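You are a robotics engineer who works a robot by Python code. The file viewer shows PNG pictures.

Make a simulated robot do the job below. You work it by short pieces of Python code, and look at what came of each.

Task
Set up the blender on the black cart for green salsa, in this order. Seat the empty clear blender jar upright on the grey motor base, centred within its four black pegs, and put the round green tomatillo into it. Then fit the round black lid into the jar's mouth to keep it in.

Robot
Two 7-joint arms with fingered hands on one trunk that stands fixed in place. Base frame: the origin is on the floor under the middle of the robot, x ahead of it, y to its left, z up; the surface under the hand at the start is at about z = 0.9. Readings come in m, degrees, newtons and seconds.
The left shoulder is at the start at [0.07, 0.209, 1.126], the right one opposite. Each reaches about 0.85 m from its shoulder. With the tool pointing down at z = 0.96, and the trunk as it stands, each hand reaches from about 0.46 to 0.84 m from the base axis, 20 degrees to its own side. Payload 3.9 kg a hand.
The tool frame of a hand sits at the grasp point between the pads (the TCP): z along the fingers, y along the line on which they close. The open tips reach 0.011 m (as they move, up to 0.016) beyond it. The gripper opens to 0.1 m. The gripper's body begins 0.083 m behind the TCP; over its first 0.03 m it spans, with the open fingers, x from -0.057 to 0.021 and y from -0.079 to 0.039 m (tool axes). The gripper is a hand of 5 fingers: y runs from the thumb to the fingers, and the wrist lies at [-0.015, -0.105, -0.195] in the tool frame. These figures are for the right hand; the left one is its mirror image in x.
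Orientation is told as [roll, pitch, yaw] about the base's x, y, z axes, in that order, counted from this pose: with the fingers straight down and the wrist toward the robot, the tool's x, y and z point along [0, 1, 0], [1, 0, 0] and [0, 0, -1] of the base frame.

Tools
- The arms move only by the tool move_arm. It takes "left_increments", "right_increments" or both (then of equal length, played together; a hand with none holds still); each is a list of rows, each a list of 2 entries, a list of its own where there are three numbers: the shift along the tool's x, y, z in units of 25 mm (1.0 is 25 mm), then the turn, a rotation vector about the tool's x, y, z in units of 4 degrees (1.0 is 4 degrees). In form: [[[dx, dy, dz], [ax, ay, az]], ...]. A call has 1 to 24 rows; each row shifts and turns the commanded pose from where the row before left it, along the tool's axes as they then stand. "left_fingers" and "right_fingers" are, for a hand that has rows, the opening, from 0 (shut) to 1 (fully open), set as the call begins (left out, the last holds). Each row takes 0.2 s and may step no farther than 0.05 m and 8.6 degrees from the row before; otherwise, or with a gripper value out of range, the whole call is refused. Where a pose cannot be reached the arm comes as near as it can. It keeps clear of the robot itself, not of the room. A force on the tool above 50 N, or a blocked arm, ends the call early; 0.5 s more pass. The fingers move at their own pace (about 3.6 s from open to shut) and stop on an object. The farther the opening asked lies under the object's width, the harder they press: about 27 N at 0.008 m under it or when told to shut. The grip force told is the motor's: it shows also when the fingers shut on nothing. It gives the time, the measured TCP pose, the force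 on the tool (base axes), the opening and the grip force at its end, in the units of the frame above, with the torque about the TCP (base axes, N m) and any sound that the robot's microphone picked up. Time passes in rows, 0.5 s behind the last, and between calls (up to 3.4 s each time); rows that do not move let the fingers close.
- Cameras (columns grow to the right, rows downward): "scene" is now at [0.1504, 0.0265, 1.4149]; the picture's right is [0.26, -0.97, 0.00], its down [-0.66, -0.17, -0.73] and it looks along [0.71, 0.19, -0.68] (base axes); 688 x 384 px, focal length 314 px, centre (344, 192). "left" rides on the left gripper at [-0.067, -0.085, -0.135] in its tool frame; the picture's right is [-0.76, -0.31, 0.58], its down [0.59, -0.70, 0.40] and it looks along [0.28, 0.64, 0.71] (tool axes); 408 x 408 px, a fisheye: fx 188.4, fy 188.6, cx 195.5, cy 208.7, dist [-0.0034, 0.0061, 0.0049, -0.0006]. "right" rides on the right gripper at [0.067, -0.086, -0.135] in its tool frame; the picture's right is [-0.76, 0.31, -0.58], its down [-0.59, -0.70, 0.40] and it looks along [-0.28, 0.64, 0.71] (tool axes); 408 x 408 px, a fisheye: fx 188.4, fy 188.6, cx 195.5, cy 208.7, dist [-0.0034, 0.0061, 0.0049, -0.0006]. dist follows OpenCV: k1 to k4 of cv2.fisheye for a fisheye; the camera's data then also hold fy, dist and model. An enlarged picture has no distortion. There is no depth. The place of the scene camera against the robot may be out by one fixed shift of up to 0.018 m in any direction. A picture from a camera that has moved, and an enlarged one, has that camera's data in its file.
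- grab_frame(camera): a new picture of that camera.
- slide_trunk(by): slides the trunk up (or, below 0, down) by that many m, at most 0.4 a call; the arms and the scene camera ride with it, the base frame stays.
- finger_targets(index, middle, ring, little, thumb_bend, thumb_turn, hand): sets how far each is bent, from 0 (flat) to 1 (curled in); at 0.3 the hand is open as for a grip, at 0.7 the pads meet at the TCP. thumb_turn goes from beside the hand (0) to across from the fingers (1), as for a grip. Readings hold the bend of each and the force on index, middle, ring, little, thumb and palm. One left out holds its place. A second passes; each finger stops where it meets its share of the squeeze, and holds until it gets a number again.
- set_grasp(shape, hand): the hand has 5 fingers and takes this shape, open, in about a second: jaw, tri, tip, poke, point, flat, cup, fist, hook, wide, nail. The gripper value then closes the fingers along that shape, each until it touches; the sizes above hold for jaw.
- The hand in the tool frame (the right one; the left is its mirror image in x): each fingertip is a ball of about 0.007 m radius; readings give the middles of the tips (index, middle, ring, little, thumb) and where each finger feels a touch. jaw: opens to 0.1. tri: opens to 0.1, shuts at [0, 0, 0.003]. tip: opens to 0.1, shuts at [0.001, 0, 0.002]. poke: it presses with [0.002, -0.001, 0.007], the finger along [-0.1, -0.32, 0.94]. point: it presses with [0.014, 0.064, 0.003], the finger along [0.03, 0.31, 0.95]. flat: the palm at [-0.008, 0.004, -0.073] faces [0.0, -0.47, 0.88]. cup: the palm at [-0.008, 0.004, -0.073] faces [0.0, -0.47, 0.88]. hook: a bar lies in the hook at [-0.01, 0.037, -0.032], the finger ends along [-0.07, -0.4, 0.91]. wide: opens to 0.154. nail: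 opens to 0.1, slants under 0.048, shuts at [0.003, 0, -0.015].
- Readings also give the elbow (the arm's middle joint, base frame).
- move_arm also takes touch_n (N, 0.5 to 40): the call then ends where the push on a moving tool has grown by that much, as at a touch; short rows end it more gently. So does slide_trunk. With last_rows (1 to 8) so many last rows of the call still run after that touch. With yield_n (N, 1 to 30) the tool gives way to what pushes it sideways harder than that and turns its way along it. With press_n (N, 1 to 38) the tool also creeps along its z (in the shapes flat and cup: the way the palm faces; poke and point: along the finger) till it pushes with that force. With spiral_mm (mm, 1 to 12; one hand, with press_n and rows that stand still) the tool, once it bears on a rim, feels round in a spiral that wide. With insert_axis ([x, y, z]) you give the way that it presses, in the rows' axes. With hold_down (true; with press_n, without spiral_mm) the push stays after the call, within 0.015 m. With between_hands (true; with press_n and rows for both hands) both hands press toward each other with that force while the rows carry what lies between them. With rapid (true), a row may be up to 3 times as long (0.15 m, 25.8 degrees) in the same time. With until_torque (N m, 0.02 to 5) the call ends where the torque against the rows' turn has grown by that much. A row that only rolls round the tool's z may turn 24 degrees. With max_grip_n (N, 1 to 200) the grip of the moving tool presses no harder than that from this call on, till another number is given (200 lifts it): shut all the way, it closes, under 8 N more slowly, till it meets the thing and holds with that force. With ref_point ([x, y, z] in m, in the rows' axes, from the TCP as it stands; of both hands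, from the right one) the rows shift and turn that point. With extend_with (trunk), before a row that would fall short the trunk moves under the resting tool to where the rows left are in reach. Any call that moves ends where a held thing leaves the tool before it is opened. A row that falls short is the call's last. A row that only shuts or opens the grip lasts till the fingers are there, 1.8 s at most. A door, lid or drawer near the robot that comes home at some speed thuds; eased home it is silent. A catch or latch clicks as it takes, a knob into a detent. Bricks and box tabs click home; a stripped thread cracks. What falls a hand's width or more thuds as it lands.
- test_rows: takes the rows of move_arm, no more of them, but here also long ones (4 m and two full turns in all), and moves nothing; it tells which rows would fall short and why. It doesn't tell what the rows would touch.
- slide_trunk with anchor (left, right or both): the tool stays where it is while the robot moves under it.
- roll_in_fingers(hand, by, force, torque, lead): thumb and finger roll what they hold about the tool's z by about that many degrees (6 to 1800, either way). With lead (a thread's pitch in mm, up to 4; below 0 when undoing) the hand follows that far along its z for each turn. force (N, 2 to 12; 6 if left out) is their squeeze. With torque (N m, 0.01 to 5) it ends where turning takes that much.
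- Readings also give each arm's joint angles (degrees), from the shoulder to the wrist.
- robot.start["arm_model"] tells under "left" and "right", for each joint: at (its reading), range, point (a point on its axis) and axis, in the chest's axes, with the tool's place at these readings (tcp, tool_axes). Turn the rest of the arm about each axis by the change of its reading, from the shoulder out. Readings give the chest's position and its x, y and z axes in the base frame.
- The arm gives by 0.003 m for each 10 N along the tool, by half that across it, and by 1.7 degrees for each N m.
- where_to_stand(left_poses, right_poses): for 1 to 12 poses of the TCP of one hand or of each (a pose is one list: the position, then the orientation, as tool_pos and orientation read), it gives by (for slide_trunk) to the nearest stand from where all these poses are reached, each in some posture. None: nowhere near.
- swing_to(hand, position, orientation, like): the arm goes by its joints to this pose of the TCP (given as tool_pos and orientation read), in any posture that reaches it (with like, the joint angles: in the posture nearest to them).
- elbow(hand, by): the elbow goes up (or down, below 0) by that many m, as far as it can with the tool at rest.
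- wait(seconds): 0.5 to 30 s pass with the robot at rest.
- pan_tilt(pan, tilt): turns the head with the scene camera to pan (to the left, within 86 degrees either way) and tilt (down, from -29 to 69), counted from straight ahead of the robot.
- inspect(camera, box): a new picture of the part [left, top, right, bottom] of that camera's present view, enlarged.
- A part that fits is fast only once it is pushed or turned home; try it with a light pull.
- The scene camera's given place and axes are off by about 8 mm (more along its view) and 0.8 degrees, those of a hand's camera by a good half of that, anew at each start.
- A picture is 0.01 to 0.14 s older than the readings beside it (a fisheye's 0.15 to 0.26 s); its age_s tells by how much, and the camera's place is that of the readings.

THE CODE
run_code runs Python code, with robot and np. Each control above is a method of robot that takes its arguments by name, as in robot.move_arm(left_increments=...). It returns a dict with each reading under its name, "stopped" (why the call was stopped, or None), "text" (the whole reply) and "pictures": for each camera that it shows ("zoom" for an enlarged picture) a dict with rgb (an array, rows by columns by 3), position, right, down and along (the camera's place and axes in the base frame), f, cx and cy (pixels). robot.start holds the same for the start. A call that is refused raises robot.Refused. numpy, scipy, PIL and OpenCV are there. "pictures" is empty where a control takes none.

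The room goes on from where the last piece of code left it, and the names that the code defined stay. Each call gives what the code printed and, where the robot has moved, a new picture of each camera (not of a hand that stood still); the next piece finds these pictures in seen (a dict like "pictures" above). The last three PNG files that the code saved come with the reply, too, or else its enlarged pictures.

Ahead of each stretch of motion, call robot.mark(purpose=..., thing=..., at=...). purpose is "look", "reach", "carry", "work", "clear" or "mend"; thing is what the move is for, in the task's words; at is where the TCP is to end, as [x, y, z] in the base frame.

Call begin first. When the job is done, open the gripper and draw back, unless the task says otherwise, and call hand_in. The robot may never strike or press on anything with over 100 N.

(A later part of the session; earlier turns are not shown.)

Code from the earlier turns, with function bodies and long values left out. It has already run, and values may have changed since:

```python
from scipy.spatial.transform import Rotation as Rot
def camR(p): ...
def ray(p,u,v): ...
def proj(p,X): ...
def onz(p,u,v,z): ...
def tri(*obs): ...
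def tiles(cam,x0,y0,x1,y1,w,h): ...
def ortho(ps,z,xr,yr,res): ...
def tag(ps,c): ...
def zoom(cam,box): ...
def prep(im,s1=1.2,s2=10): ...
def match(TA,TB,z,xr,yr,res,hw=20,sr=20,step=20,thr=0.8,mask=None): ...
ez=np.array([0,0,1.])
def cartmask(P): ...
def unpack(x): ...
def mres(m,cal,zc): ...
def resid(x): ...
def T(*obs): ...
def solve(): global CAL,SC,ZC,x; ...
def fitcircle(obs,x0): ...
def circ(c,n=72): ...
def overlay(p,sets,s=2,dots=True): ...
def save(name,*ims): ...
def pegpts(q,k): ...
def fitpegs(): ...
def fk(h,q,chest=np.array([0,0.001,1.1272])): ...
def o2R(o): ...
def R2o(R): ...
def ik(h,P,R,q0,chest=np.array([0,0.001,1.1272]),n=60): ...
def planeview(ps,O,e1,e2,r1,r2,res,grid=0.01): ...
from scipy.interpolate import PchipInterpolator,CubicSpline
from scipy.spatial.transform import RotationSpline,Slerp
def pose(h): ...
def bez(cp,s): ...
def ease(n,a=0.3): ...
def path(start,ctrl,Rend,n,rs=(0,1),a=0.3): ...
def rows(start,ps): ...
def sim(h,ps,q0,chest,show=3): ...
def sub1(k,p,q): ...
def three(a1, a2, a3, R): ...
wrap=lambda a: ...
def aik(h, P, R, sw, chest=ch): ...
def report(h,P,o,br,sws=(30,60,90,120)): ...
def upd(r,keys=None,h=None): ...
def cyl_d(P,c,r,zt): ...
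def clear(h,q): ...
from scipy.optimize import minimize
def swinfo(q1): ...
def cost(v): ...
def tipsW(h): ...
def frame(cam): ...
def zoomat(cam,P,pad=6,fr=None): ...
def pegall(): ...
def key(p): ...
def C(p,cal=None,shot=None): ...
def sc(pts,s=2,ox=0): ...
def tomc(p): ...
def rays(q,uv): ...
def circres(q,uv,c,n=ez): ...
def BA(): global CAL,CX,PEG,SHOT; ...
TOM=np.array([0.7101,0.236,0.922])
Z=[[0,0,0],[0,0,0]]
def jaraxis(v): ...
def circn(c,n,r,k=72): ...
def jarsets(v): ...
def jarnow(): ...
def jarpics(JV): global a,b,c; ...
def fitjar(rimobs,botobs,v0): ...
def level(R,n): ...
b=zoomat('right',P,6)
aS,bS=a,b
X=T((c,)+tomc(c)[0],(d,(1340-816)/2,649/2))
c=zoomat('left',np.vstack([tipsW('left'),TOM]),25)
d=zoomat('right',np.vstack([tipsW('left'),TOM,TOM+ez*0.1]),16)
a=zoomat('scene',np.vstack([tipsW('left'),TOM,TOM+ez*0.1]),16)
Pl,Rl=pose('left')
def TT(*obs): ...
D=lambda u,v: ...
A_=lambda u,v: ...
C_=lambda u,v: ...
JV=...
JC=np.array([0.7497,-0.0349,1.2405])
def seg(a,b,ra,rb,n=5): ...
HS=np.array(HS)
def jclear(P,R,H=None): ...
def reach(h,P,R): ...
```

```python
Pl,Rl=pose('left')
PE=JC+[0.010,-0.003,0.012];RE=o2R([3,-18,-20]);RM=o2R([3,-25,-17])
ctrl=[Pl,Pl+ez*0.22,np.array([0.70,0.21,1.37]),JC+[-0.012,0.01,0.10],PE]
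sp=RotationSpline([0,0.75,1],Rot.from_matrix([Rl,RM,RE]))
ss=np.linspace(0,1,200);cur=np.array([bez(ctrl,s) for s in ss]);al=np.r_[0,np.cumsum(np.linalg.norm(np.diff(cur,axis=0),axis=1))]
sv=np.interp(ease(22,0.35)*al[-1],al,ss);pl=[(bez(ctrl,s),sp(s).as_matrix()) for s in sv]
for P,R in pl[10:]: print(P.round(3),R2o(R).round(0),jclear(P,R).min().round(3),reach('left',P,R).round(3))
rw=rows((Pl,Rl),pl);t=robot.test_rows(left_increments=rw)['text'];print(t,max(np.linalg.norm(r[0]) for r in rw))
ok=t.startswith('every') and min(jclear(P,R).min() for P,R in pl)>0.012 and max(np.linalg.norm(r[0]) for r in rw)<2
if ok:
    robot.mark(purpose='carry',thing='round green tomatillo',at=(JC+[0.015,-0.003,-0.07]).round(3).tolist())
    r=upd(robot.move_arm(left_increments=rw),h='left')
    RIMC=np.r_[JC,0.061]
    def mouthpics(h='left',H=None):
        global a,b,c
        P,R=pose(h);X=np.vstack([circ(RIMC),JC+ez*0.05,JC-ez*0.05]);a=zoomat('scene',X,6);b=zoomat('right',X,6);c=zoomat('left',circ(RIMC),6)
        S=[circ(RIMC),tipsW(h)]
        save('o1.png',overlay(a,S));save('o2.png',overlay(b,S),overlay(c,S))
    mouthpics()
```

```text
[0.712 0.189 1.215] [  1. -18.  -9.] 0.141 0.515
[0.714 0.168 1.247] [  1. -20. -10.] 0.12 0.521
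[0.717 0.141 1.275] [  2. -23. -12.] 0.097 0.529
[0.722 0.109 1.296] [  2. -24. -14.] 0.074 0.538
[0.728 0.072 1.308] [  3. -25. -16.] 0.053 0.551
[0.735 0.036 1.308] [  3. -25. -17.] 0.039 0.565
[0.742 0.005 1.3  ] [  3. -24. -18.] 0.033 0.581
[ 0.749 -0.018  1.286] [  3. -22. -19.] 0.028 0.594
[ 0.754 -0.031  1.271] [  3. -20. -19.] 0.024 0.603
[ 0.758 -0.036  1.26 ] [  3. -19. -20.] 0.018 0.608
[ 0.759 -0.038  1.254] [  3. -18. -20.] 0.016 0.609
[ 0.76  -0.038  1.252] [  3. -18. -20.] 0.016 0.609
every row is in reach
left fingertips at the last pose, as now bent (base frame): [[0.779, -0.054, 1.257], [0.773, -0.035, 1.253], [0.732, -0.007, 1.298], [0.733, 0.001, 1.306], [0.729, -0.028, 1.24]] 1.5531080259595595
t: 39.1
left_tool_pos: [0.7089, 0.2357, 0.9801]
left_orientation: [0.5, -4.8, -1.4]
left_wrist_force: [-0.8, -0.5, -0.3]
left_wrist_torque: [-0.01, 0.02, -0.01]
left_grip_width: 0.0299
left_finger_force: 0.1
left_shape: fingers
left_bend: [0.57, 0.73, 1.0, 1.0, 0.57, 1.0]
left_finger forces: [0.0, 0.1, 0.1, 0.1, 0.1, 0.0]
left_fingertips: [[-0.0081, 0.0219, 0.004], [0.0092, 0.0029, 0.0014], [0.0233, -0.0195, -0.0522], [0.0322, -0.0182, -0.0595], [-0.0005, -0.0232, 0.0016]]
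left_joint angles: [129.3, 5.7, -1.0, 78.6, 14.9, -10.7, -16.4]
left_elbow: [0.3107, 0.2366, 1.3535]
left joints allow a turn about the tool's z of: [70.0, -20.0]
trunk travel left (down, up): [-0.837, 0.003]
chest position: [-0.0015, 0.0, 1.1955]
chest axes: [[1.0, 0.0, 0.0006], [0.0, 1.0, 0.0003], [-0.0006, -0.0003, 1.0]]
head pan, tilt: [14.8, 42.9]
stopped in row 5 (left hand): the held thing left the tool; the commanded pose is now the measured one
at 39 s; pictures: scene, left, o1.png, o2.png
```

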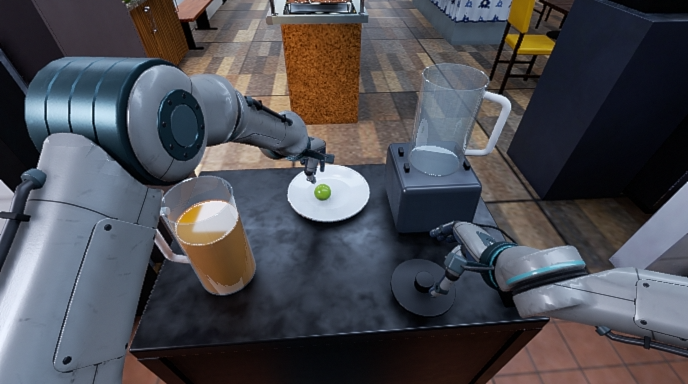

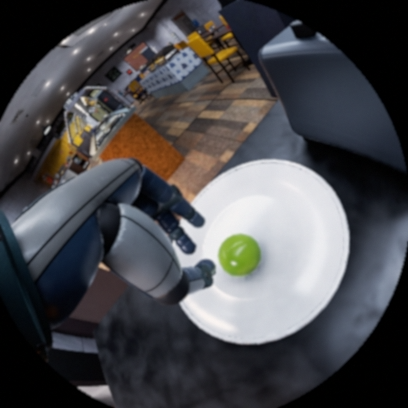

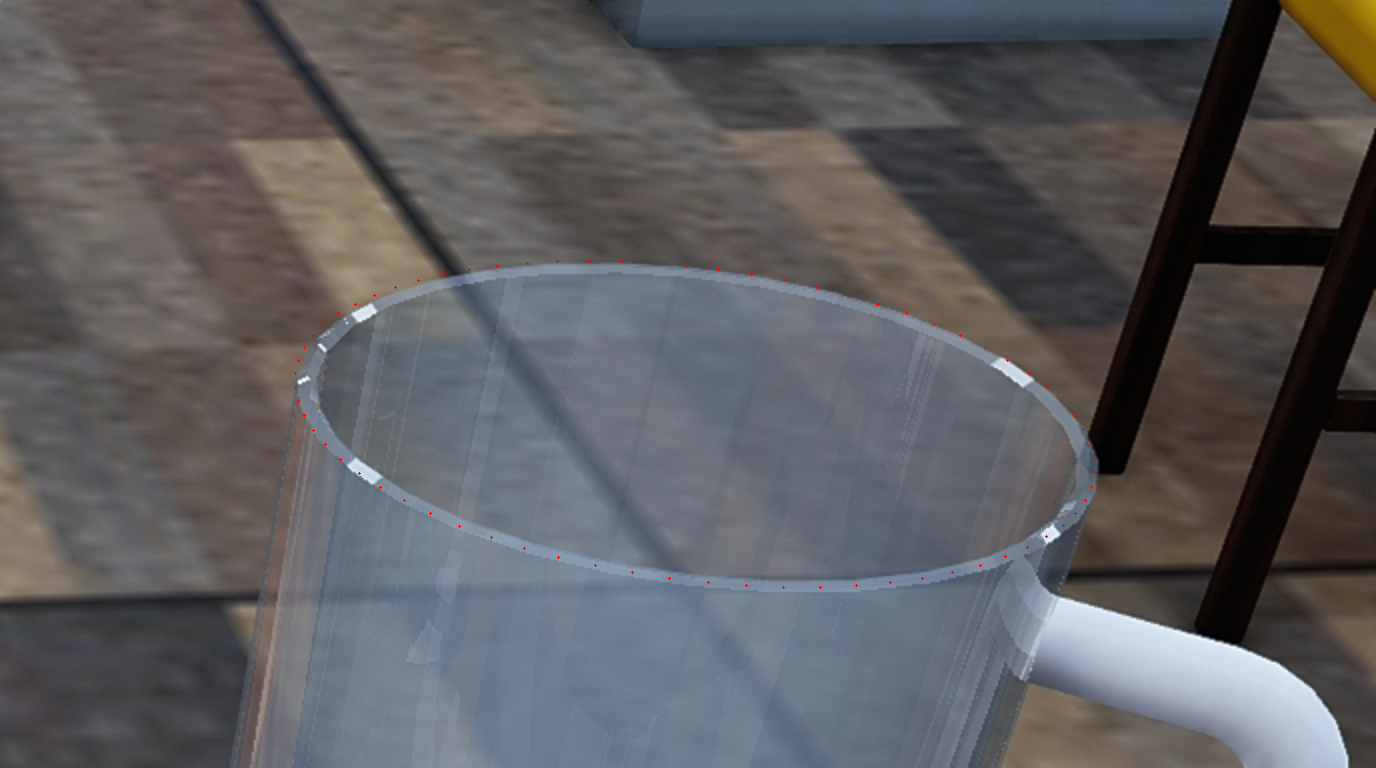

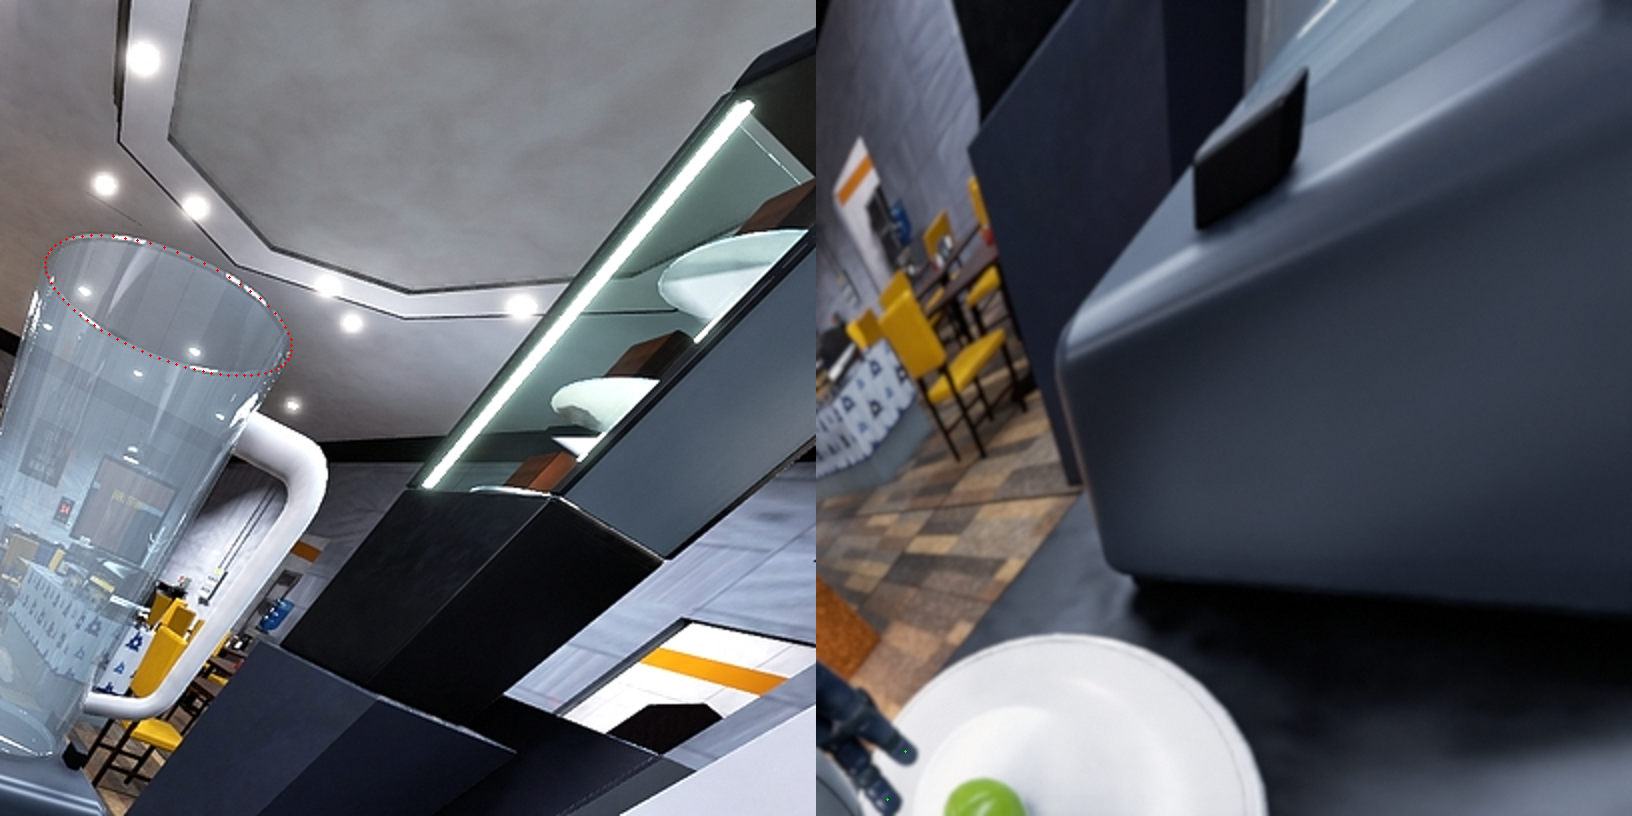

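```python
robot.mark(purpose='mend',thing='round green tomatillo',at=[0.708,0.222,0.927])
r=upd(robot.set_grasp(shape='tip',hand='left'),h='left')
X0=np.array([0.708,0.222,0.922])
c=zoomat('left',X0,36);d=zoomat('right',X0,14);a=zoomat('scene',X0,16)
X=T(*[(p,)+tomc(p)[0] for p in (a,c,d)]);print(X);TOM=X[0]
save('o1.png',overlay(c,[TOM],1),overlay(d,[TOM],1),overlay(a,[TOM],1))
```

```text
t: 40.0
left_tool_pos: [0.7108, 0.2365, 0.9791]
left_orientation: [0.3, -4.8, -1.5]
left_wrist_force: [0.5, -0.6, -0.2]
left_wrist_torque: [0.04, -0.02, 0.02]
left_grip_width: 0.0991
left_finger_force: 0.1
left_shape: tip
left_bend: [0.32, 0.89, 0.94, 0.97, 0.3, 1.0]
left_finger forces: [0.1, 0.0, 0.1, 0.0, 0.1, 0.0]
left_fingertips: [[-0.0009, 0.0548, -0.0005], [0.0089, -0.0121, -0.0282], [0.0228, -0.0168, -0.0424], [0.0323, -0.016, -0.0511], [-0.0004, -0.0551, 0.003]]
left_joint angles: [129.3, 5.8, -1.0, 78.5, 15.0, -10.7, -16.4]
left_elbow: [0.309, 0.2398, 1.3541]
trunk travel left (down, up): [-0.837, 0.003]
chest position: [0.0011, -0.0002, 1.1952]
chest axes: [[1.0, 0.0, 0.0], [0.0, 1.0, 0.0], [0.0, 0.0, 1.0]]
head pan, tilt: [14.8, 42.9]
(array([0.7041, 0.2214, 0.9226]), [0.0001, 0.0003, 0.0002])
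at 40 s; pictures: scene, left, o1.png
```

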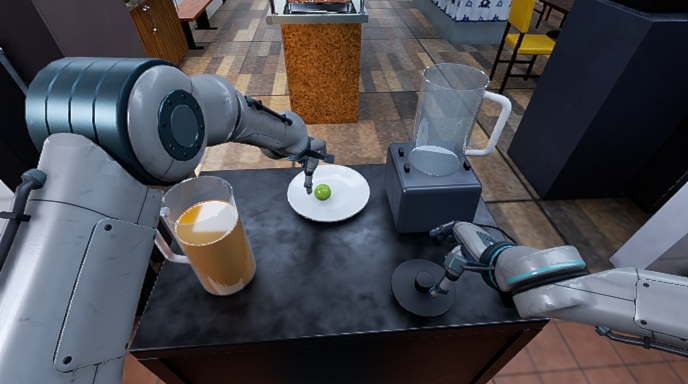

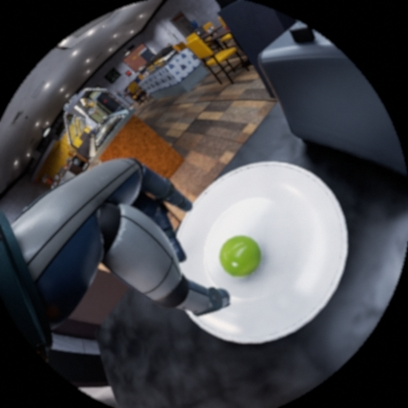

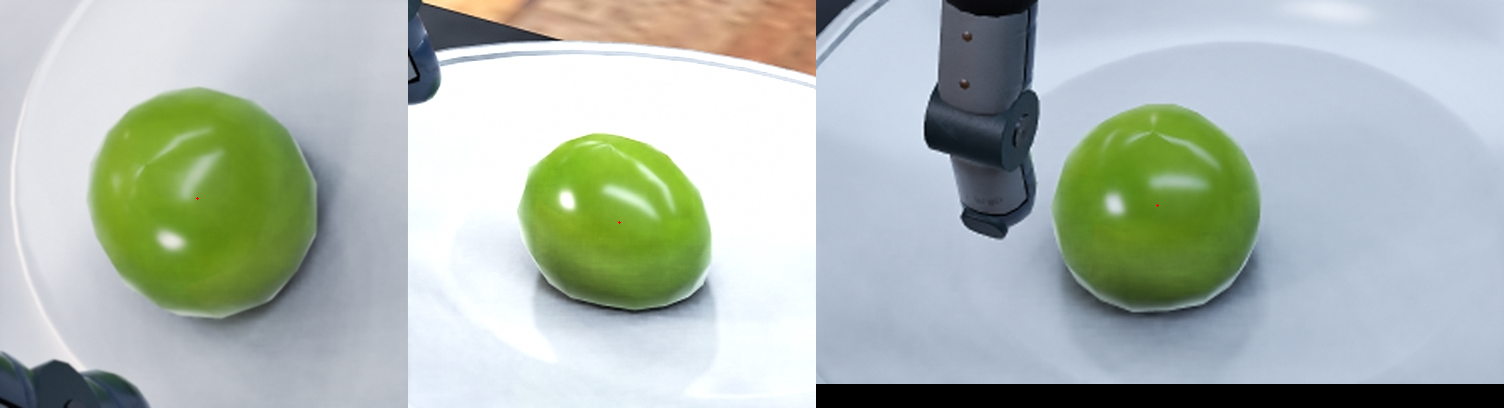

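```python
Pl,Rl=pose('left');Rt=o2R([0,-2,-2]);GT=np.array([TOM[0],TOM[1]+0.0003,0.9232])
r=robot.move_arm(left_increments=rows((Pl,Rl),path((Pl,Rl),[GT+ez*0.03,GT],Rt,7)),left_fingers=0.6);upd(r,h='left')
Pl,Rl=pose('left')
c=zoomat('left',np.vstack([tipsW('left'),TOM]),25);d=zoomat('right',np.vstack([tipsW('left'),TOM]),16);a=zoomat('scene',np.vstack([tipsW('left'),TOM]),16)
save('o3.png',overlay(c,[TOM,tipsW('left')]),overlay(d,[TOM,tipsW('left')]));save('o1.png',overlay(a,[TOM,tipsW('left')]))
print(Rl.T@(TOM-Pl))
```

```text
t: 41.9
left_tool_pos: [0.7028, 0.2226, 0.921]
left_orientation: [0.1, -2.0, -1.9]
left_wrist_force: [0.6, -0.8, -1.2]
left_wrist_torque: [0.02, 0.01, -0.01]
left_grip_width: 0.0576
left_finger_force: 0.0
left_shape: tip
left_bend: [0.46, 0.91, 0.93, 0.96, 0.45, 1.0]
left_finger forces: [0.0, 0.0, 0.0, 0.0, 0.2, 0.1]
left_fingertips: [[-0.0001, 0.0367, 0.0032], [0.0098, -0.0127, -0.0324], [0.0239, -0.0165, -0.0404], [0.0329, -0.0158, -0.0497], [0.0002, -0.0374, 0.0029]]
left_joint angles: [122.6, 4.7, 0.1, 76.5, 14.6, -8.4, -16.4]
left_elbow: [0.3275, 0.2299, 1.3218]
left joints allow a turn about the tool's z of: [70.0, -20.0]
trunk travel left (down, up): [-0.837, 0.003]
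chest position: [0.001, -0.0003, 1.1952]
chest axes: [[1.0, 0.0, 0.0001], [0.0, 1.0, 0.0001], [-0.0001, -0.0001, 1.0]]
head pan, tilt: [14.8, 42.9]
[-0.0012  0.0014 -0.0016]
at 42 s; pictures: scene, left, o3.png, o1.png
```

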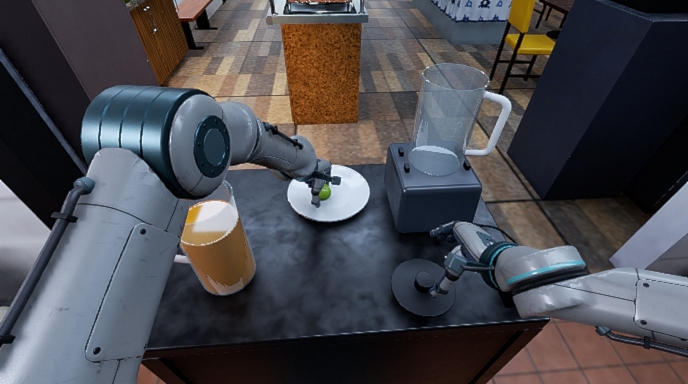

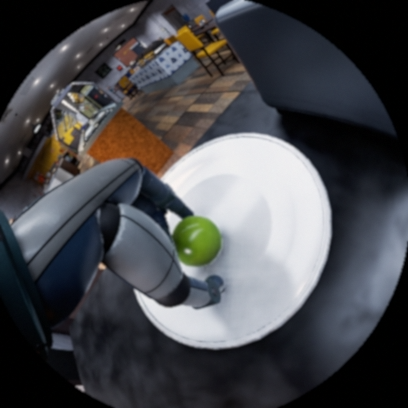

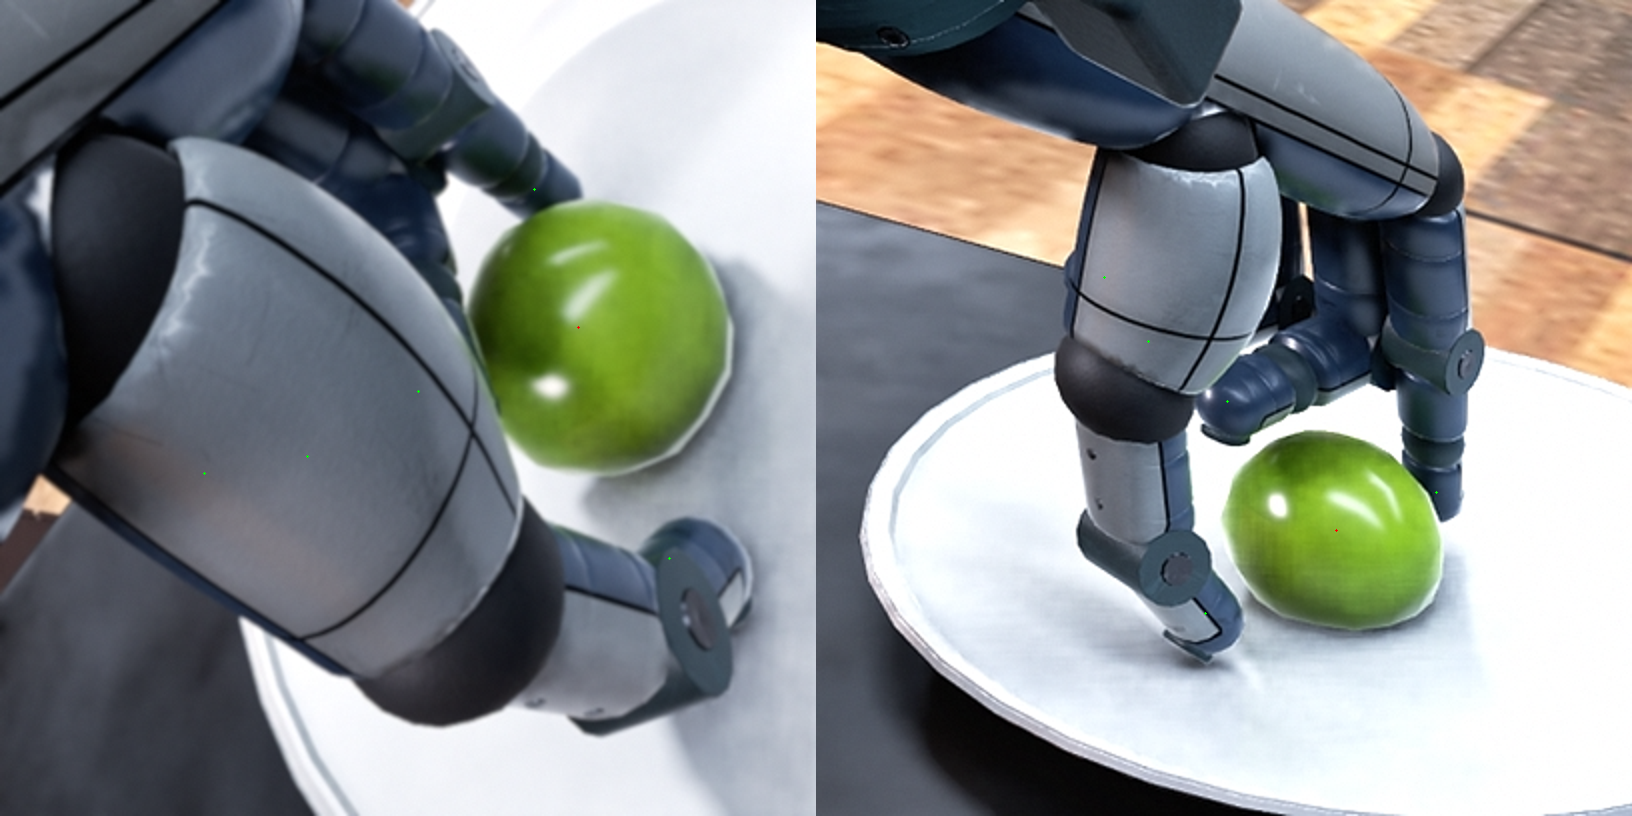

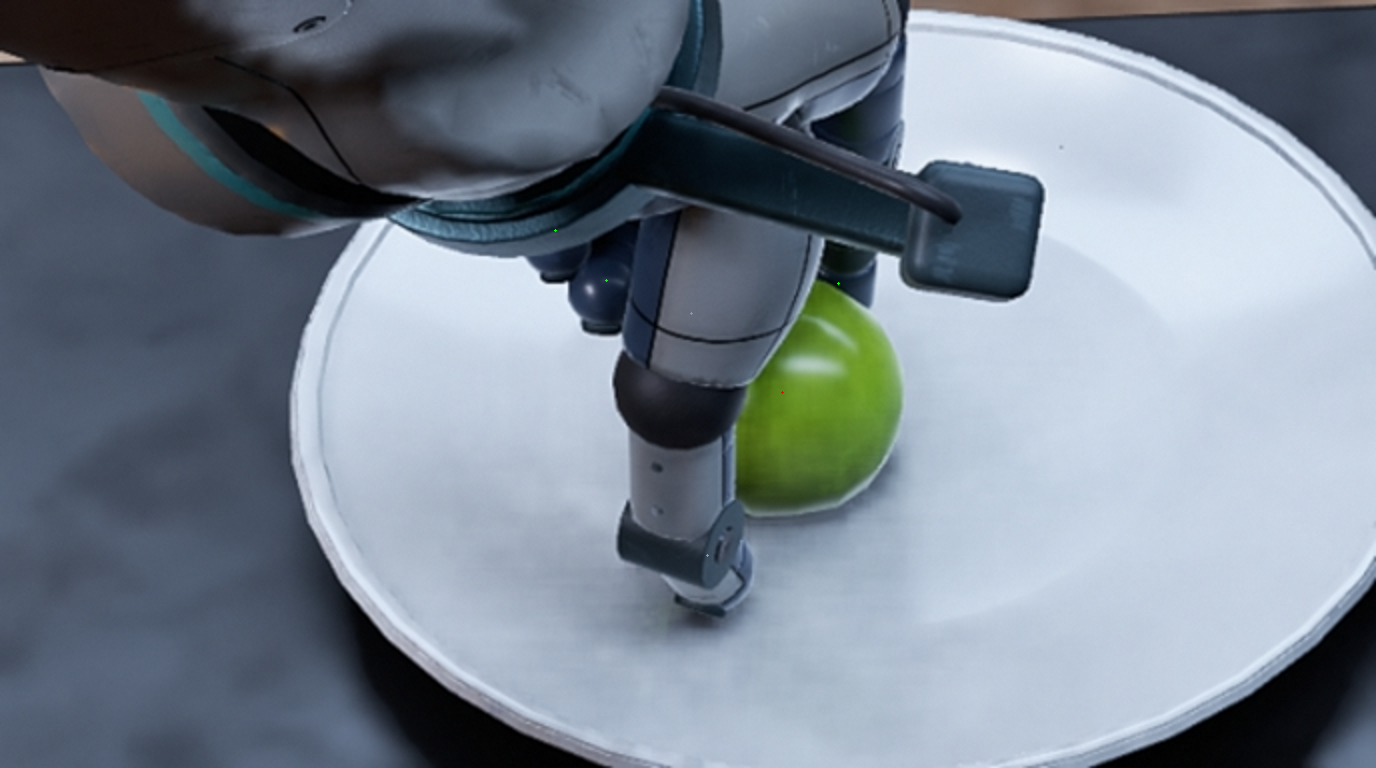

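```python
r=upd(robot.move_arm(left_increments=[[[-0.04,0.04,-0.05],[0,0,0]]]+[Z]*8,left_fingers=0.0,max_grip_n=6),h='left')
Pl,Rl=pose('left')
c=zoomat('left',np.vstack([tipsW('left'),TOM]),25);d=zoomat('right',np.vstack([tipsW('left'),TOM]),16);a=zoomat('scene',np.vstack([tipsW('left'),TOM]),16)
save('o3.png',overlay(c,[TOM,tipsW('left')]),overlay(d,[TOM,tipsW('left')]));save('o1.png',overlay(a,[TOM,tipsW('left')]))
X=T(*[(p,)+tomc(p)[0] for p in (c,d)]);print(X,Rl.T@(X[0]-Pl))
```

```text
t: 44.1
left_tool_pos: [0.704, 0.2203, 0.9227]
left_orientation: [0.1, -2.0, -1.9]
left_wrist_force: [-0.1, -0.7, -0.2]
left_mean force: [0.18, 0.34, 0.03]
left_wrist_torque: [-0.01, 0.03, 0.0]
left_grip_width: 0.0348
left_finger_force: 6.8
left_shape: tip
left_bend: [0.56, 0.95, 0.97, 1.0, 0.55, 1.0]
left_finger forces: [6.7, 0.1, 0.1, 0.0, 6.4, 0.0]
left_fingertips: [[-0.0005, 0.0231, 0.0041], [0.0088, -0.0149, -0.0378], [0.0233, -0.0182, -0.046], [0.032, -0.0173, -0.0556], [0.0001, -0.0272, 0.0033]]
left_touch: [[0.0004, 0.0185, 0.004], -, -, -, [0.0007, -0.0231, 0.0019]]
left_joint angles: [122.6, 4.4, 0.0, 76.3, 14.7, -8.7, -16.1]
left_elbow: [0.3275, 0.2304, 1.3254]
left joints allow a turn about the tool's z of: [70.0, -20.0]
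trunk travel left (down, up): [-0.837, 0.003]
chest position: [0.0011, -0.0002, 1.1952]
chest axes: [[1.0, 0.0, 0.0], [0.0, 1.0, 0.0], [0.0, 0.0, 1.0]]
head pan, tilt: [14.8, 42.9]
(array([0.6987, 0.2201, 0.9239]), [0.0, 0.0]) [-0.0004 -0.0052 -0.0014]
at 44 s; pictures: scene, left, o3.png, o1.png
```

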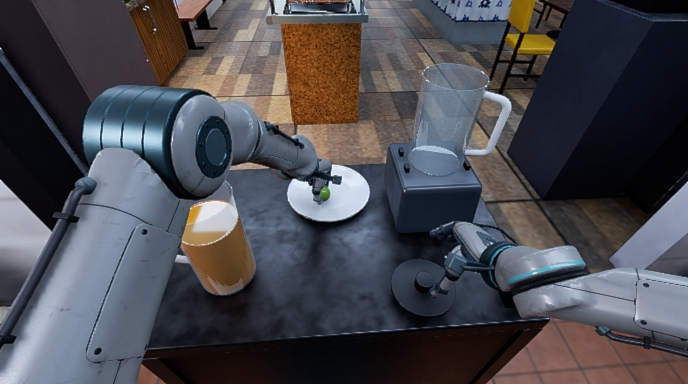

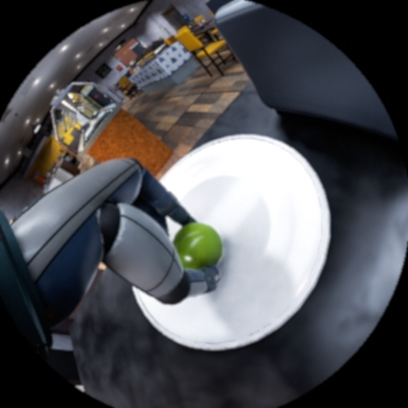

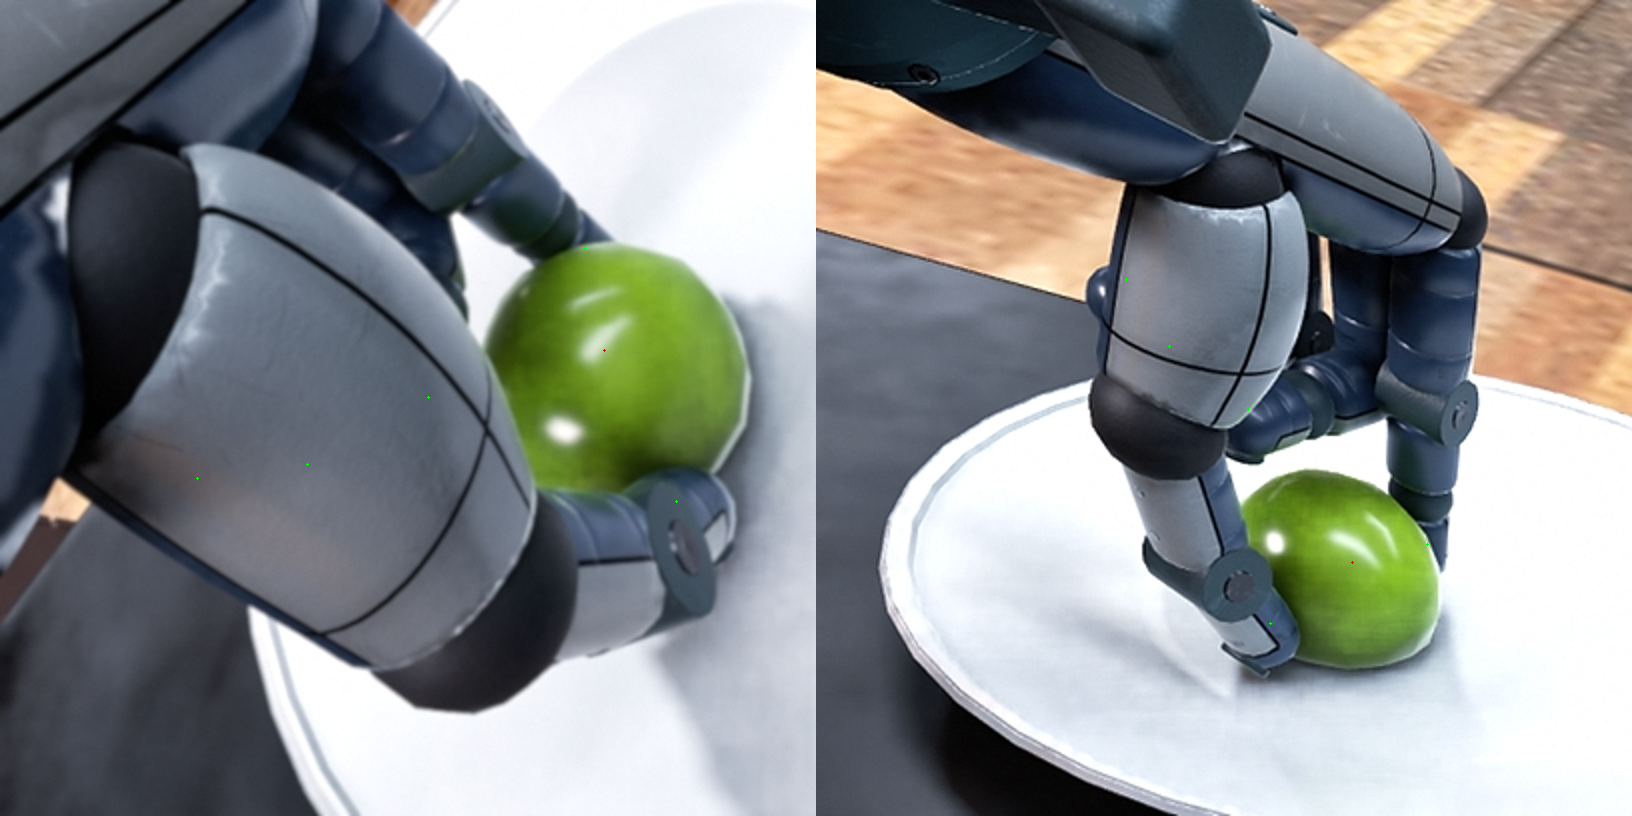

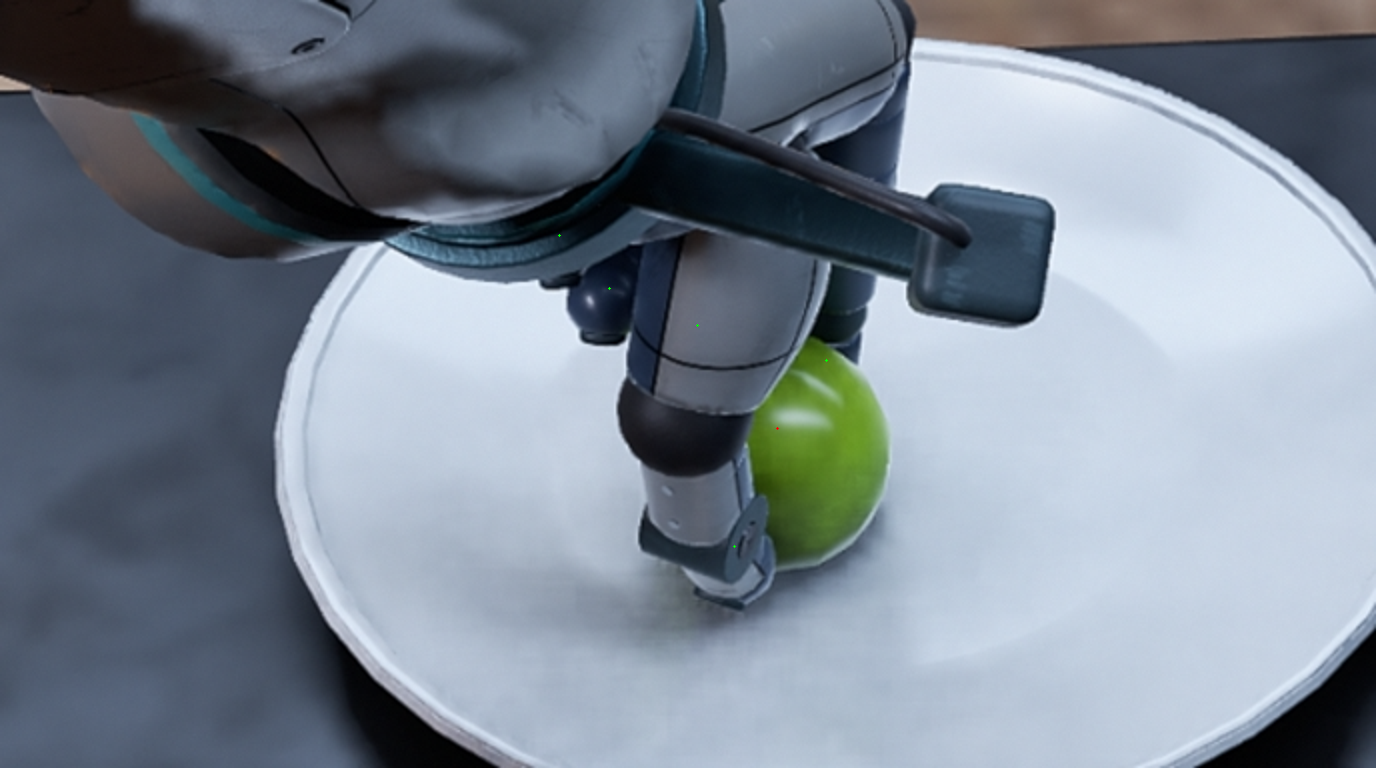

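```python
print('thumb MCP',TT(D(1158,418),A_(686,412)))
print('index PIP disc',TT(D(1459,413),C_(499,122)))
print('thumb IP disc',TT(D(1238,586),A_(747,542),C_(682,547)))
Pl,Rl=pose('left')
ctrl=[Pl,Pl+ez*0.22,np.array([0.70,0.21,1.37]),JC+[-0.012,0.01,0.10],PE]
sp=RotationSpline([0,0.75,1],Rot.from_matrix([Rl,RM,RE]))
cur=np.array([bez(ctrl,s) for s in ss]);al=np.r_[0,np.cumsum(np.linalg.norm(np.diff(cur,axis=0),axis=1))]
sv=np.interp(ease(22,0.35)*al[-1],al,ss);pl=[(bez(ctrl,s),sp(s).as_matrix()) for s in sv]
rw=rows((Pl,Rl),pl);t=robot.test_rows(left_increments=rw)['text'];print(t)
assert t.startswith('every') and min(jclear(P,R).min() for P,R in pl)>0.012
robot.mark(purpose='carry',thing='round green tomatillo',at=(JC+[0.015,-0.003,-0.07]).round(3).tolist())
r=upd(robot.move_arm(left_increments=rw),h='left');print(PE)
mouthpics()
```

```text
thumb MCP (array([-0.0015, -0.0471, -0.0507]), [0.0001, 0.0001])
index PIP disc (array([-0.0124,  0.0229, -0.0337]), [0.0001, 0.0001])
thumb IP disc (array([-0.0075, -0.0409, -0.015 ]), [0.0003, 0.0008, 0.0006])
every row is in reach
left fingertips at the last pose, as now bent (base frame): [[0.781, -0.045, 1.256], [0.737, -0.022, 1.285], [0.737, -0.007, 1.292], [0.738, 0.002, 1.302], [0.735, -0.028, 1.241]]
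t: 48.9
left_tool_pos: [0.7589, -0.037, 1.2523]
left_orientation: [3.3, -18.0, -20.3]
left_wrist_force: [0.2, 0.2, -0.7]
left_wrist_torque: [0.02, 0.0, -0.02]
left_grip_width: 0.0306
left_finger_force: 5.6
left_shape: tip
left_bend: [0.57, 1.0, 1.0, 1.0, 0.54, 1.0]
left_finger forces: [6.6, 0.0, 0.0, 0.0, 6.5, 0.0]
left_fingertips: [[-0.0002, 0.0206, 0.0052], [0.0083, -0.0153, -0.0492], [0.0229, -0.0192, -0.0543], [0.0319, -0.0167, -0.0622], [-0.0005, -0.0292, 0.002]]
left_touch: [[0.0001, 0.0153, 0.0033], -, -, -, [0.0, -0.0228, 0.0025]]
left_joint angles: [133.5, -16.6, 6.5, 39.4, 18.3, -43.0, 6.8]
left_elbow: [0.2911, 0.1236, 1.3657]
left joints allow a turn about the tool's z of: [20.0, 0.0]
trunk travel left (down, up): [-0.837, 0.003]
chest position: [0.0012, -0.0002, 1.1952]
chest axes: [[1.0, 0.0, -0.0001], [0.0, 1.0, 0.0], [0.0001, 0.0, 1.0]]
head pan, tilt: [14.8, 42.9]
[ 0.7597 -0.0379  1.2525]
at 49 s; pictures: scene, left, o1.png, o2.png
```

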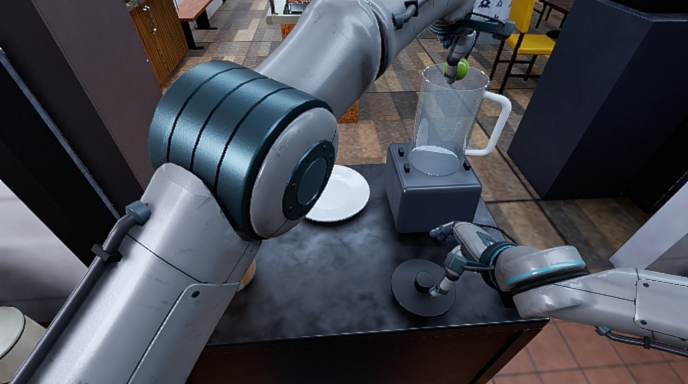

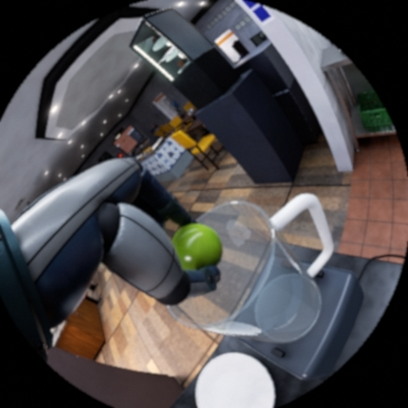

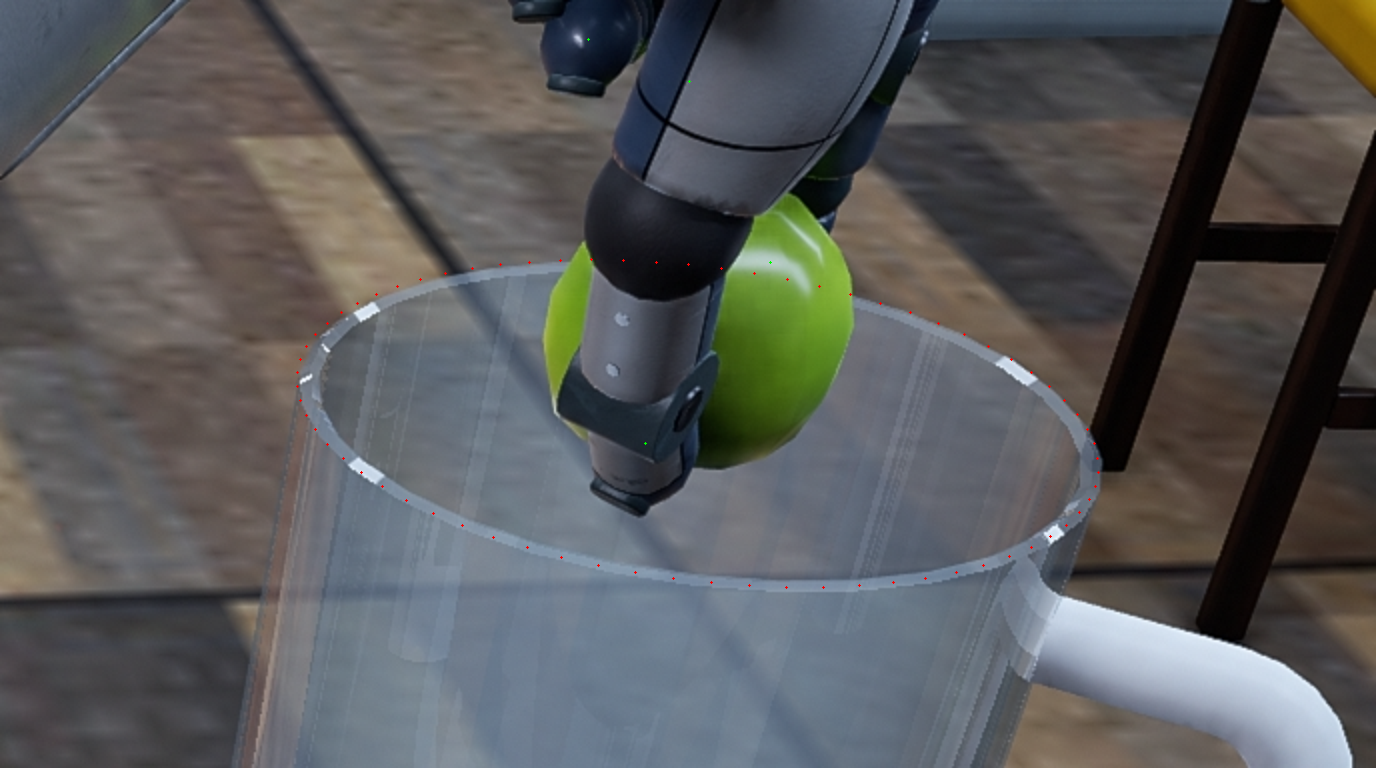

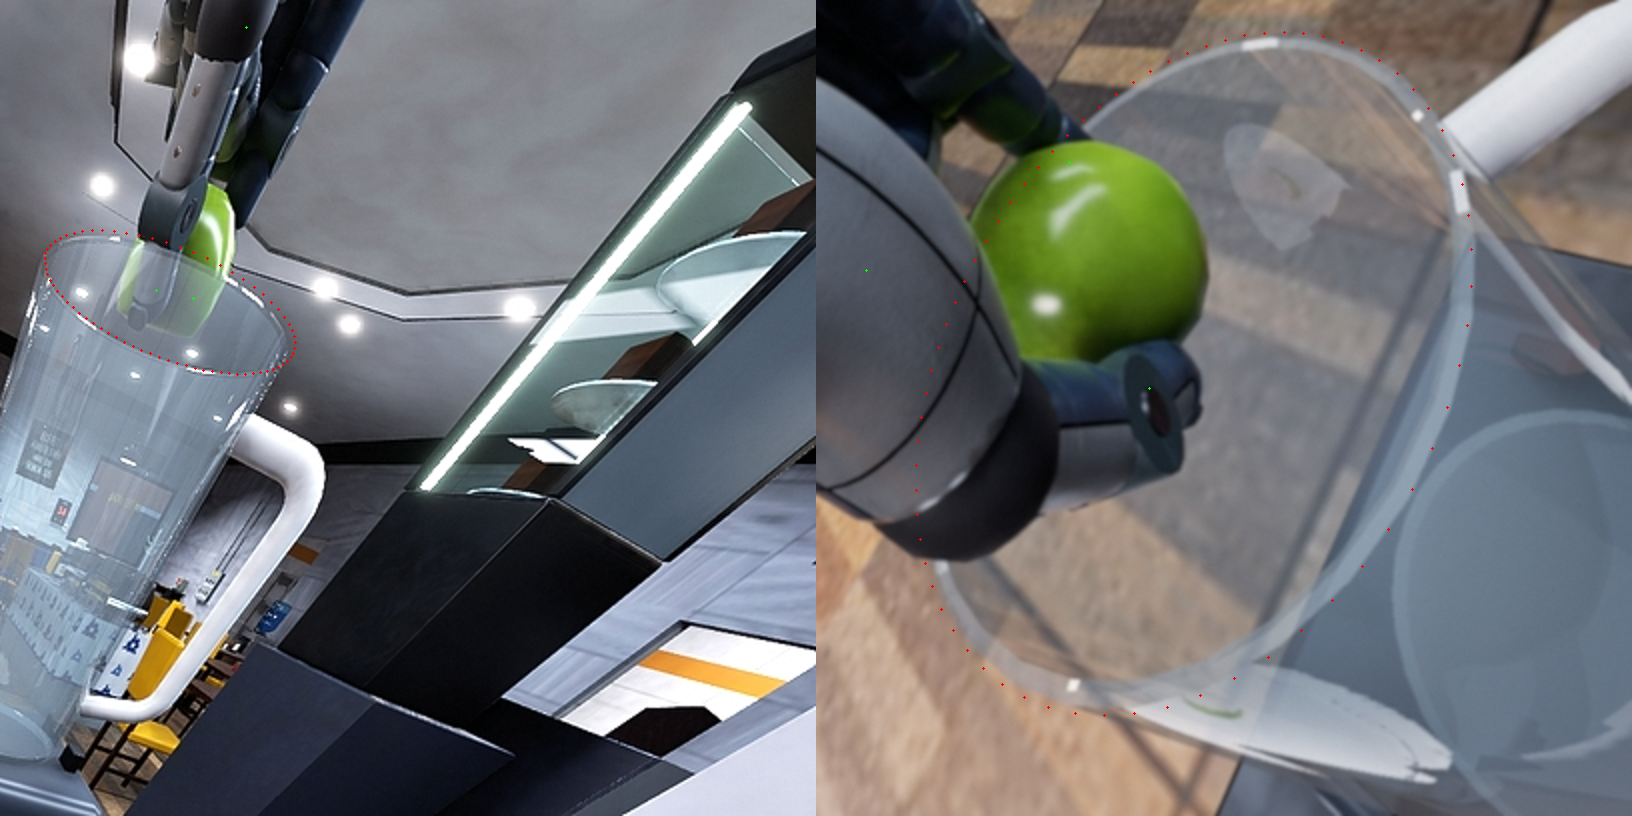

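```python
cM=c;obsM=sc([(1090,117),(1180,60),(1260,38),(1340,44),(1400,85),(1450,140),(1474,230),(1468,310),(1440,420),(1400,505),(1330,592),(1250,662),(1160,701),(1075,700),(1000,670),(950,610),(935,570)],2,816)
print(fitcircle([(cM,obsM),(aS,sc([(338,143),(385,83),(470,55),(590,47),(740,63),(900,123),(950,172),(965,218),(930,265),(860,293),(740,306),(590,294),(480,264),(385,211)],3,-500))],RIMC))
JC=np.array([0.7508,-0.035,1.2402])
HS=[]
HS+=seg([0,-0.034,0.004],[0,-0.045,-0.016],0.008,0.009,3)+seg([-0.005,-0.045,-0.016],[0.005,-0.045,-0.016],0.009,0.009,2)+seg([0,-0.045,-0.016],[-0.0015,-0.049,-0.0507],0.009,0.0115)+seg([-0.0015,-0.049,-0.0507],[-0.006,-0.028,-0.088],0.0115,0.018)
HS+=seg([0,0.033,0.007],[-0.004,0.029,-0.033],0.007,0.009)+seg([-0.004,0.029,-0.033],[-0.011,0.027,-0.077],0.010,0.011)
HS+=seg([0.008,0.026,-0.033],[0.008,0.029,-0.076],0.010,0.011)
HS+=seg([0.026,0.02,-0.037],[0.027,0.025,-0.08],0.010,0.011)+seg([0.039,0.012,-0.048],[0.045,0.013,-0.088],0.010,0.012)+seg([0.039,0.012,-0.048],[0.033,-0.018,-0.055],0.009,0.008)
for xx in (-0.008,0.01,0.028,0.043): HS+=seg([xx,0.015,-0.085],[xx*0.85+0.002,-0.035,-0.105],0.013,0.016)+seg([xx*0.85+0.002,-0.035,-0.105],[xx*0.7+0.004,-0.075,-0.127],0.016,0.017)
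HS+=[[0,-0.005,0.0,0.022],[-0.07,-0.09,-0.14,0.022],[0.015,-0.075,-0.15,0.04]]
HS=np.array(HS)
Pl,Rl=pose('left');kn=[JC[2]-Pl[2]];kv=[np.r_[(Pl-JC)[:2]*1000,R2o(Rl)]]
for dep in (0.04,0.072):
    def f(u):
        P=JC+[u[0]/1000,u[1]/1000,-dep];R=o2R(u[2:]);cl=jclear(P,R)
        return np.log(np.exp(-cl/0.001).sum())+1e5*max(0,reach('left',P,R)-0.614)**2+0.05*((u[2]-4.5)**2+(u[4]+20.5)**2)
    u=minimize(f,[15,-5,5,-14,-22],method='BFGS').x;kn.append(dep);kv.append(u);print(dep,u)
ip=PchipInterpolator(kn,np.array(kv));pl=[]
for dep in kn[0]+(kn[-1]-kn[0])*ease(16,0.2):
    u=ip(dep);pl.append((JC+[u[0]/1000,u[1]/1000,-dep],o2R(u[2:])))
print([(round(float(jclear(P,R).min()),4),round(float(reach('left',P,R)),3)) for P,R in pl])
rw=rows((Pl,Rl),pl);t=robot.test_rows(left_increments=rw)['text'];print(t)
INS=[(Pl,Rl)]+pl
if t.startswith('every') and min(jclear(P,R).min() for P,R in pl)>0.0015:
    r=upd(robot.move_arm(left_increments=rw,touch_n=1.5),h='left');print(pl[-1][0]);RIMC=np.r_[JC,0.0605];mouthpics()
```

```text
(array([ 0.7512, -0.0353,  1.2394,  0.0614]), np.float64(0.002435831674914929))
0.04 [ 15.2338  -2.672    4.3715 -13.4573 -20.4053]
0.072 [ 14.2243  -2.9875   4.4756 -10.865  -20.4207]
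[(0.0137, 0.608), (0.0122, 0.609), (0.008, 0.61), (0.0054, 0.611), (0.0043, 0.612), (0.0033, 0.613), (0.0025, 0.614), (0.002, 0.614), (0.0016, 0.614), (0.0015, 0.615), (0.0015, 0.615), (0.0015, 0.615), (0.0017, 0.615), (0.002, 0.615), (0.0022, 0.615), (0.0023, 0.615)]
every row is in reach
left fingertips at the last pose, as now bent (base frame): [[0.786, -0.046, 1.169], [0.744, -0.026, 1.215], [0.744, -0.011, 1.221], [0.748, -0.003, 1.229], [0.739, -0.029, 1.161]]
t: 53.3
left_tool_pos: [0.7653, -0.0384, 1.1675]
left_orientation: [4.3, -10.9, -20.2]
left_wrist_force: [0.3, 1.3, -0.4]
left_wrist_torque: [-0.02, -0.05, -0.01]
left_grip_width: 0.0306
left_finger_force: 6.4
left_shape: tip
left_bend: [0.57, 1.0, 1.0, 1.0, 0.54, 1.0]
left_finger forces: [6.6, 0.0, 0.0, 0.1, 6.6, 0.0]
left_fingertips: [[-0.0002, 0.0206, 0.0052], [0.0083, -0.0153, -0.0492], [0.0229, -0.0192, -0.0543], [0.0319, -0.0167, -0.0622], [-0.0005, -0.0292, 0.002]]
left_touch: [[0.0006, 0.0163, 0.0035], -, -, -, [-0.0004, -0.023, 0.0019]]
left_joint angles: [123.7, -18.6, 4.1, 34.0, 16.6, -46.5, 9.5]
left_elbow: [0.3134, 0.1151, 1.3226]
left joints allow a turn about the tool's z of: [20.0, 0.0]
trunk travel left (down, up): [-0.837, 0.003]
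chest position: [0.001, -0.0002, 1.1952]
chest axes: [[1.0, 0.0, 0.0001], [0.0, 1.0, 0.0], [-0.0001, 0.0, 1.0]]
head pan, tilt: [14.8, 42.9]
[ 0.765  -0.038   1.1682]
at 53 s; pictures: scene, left, o1.png, o2.png
```

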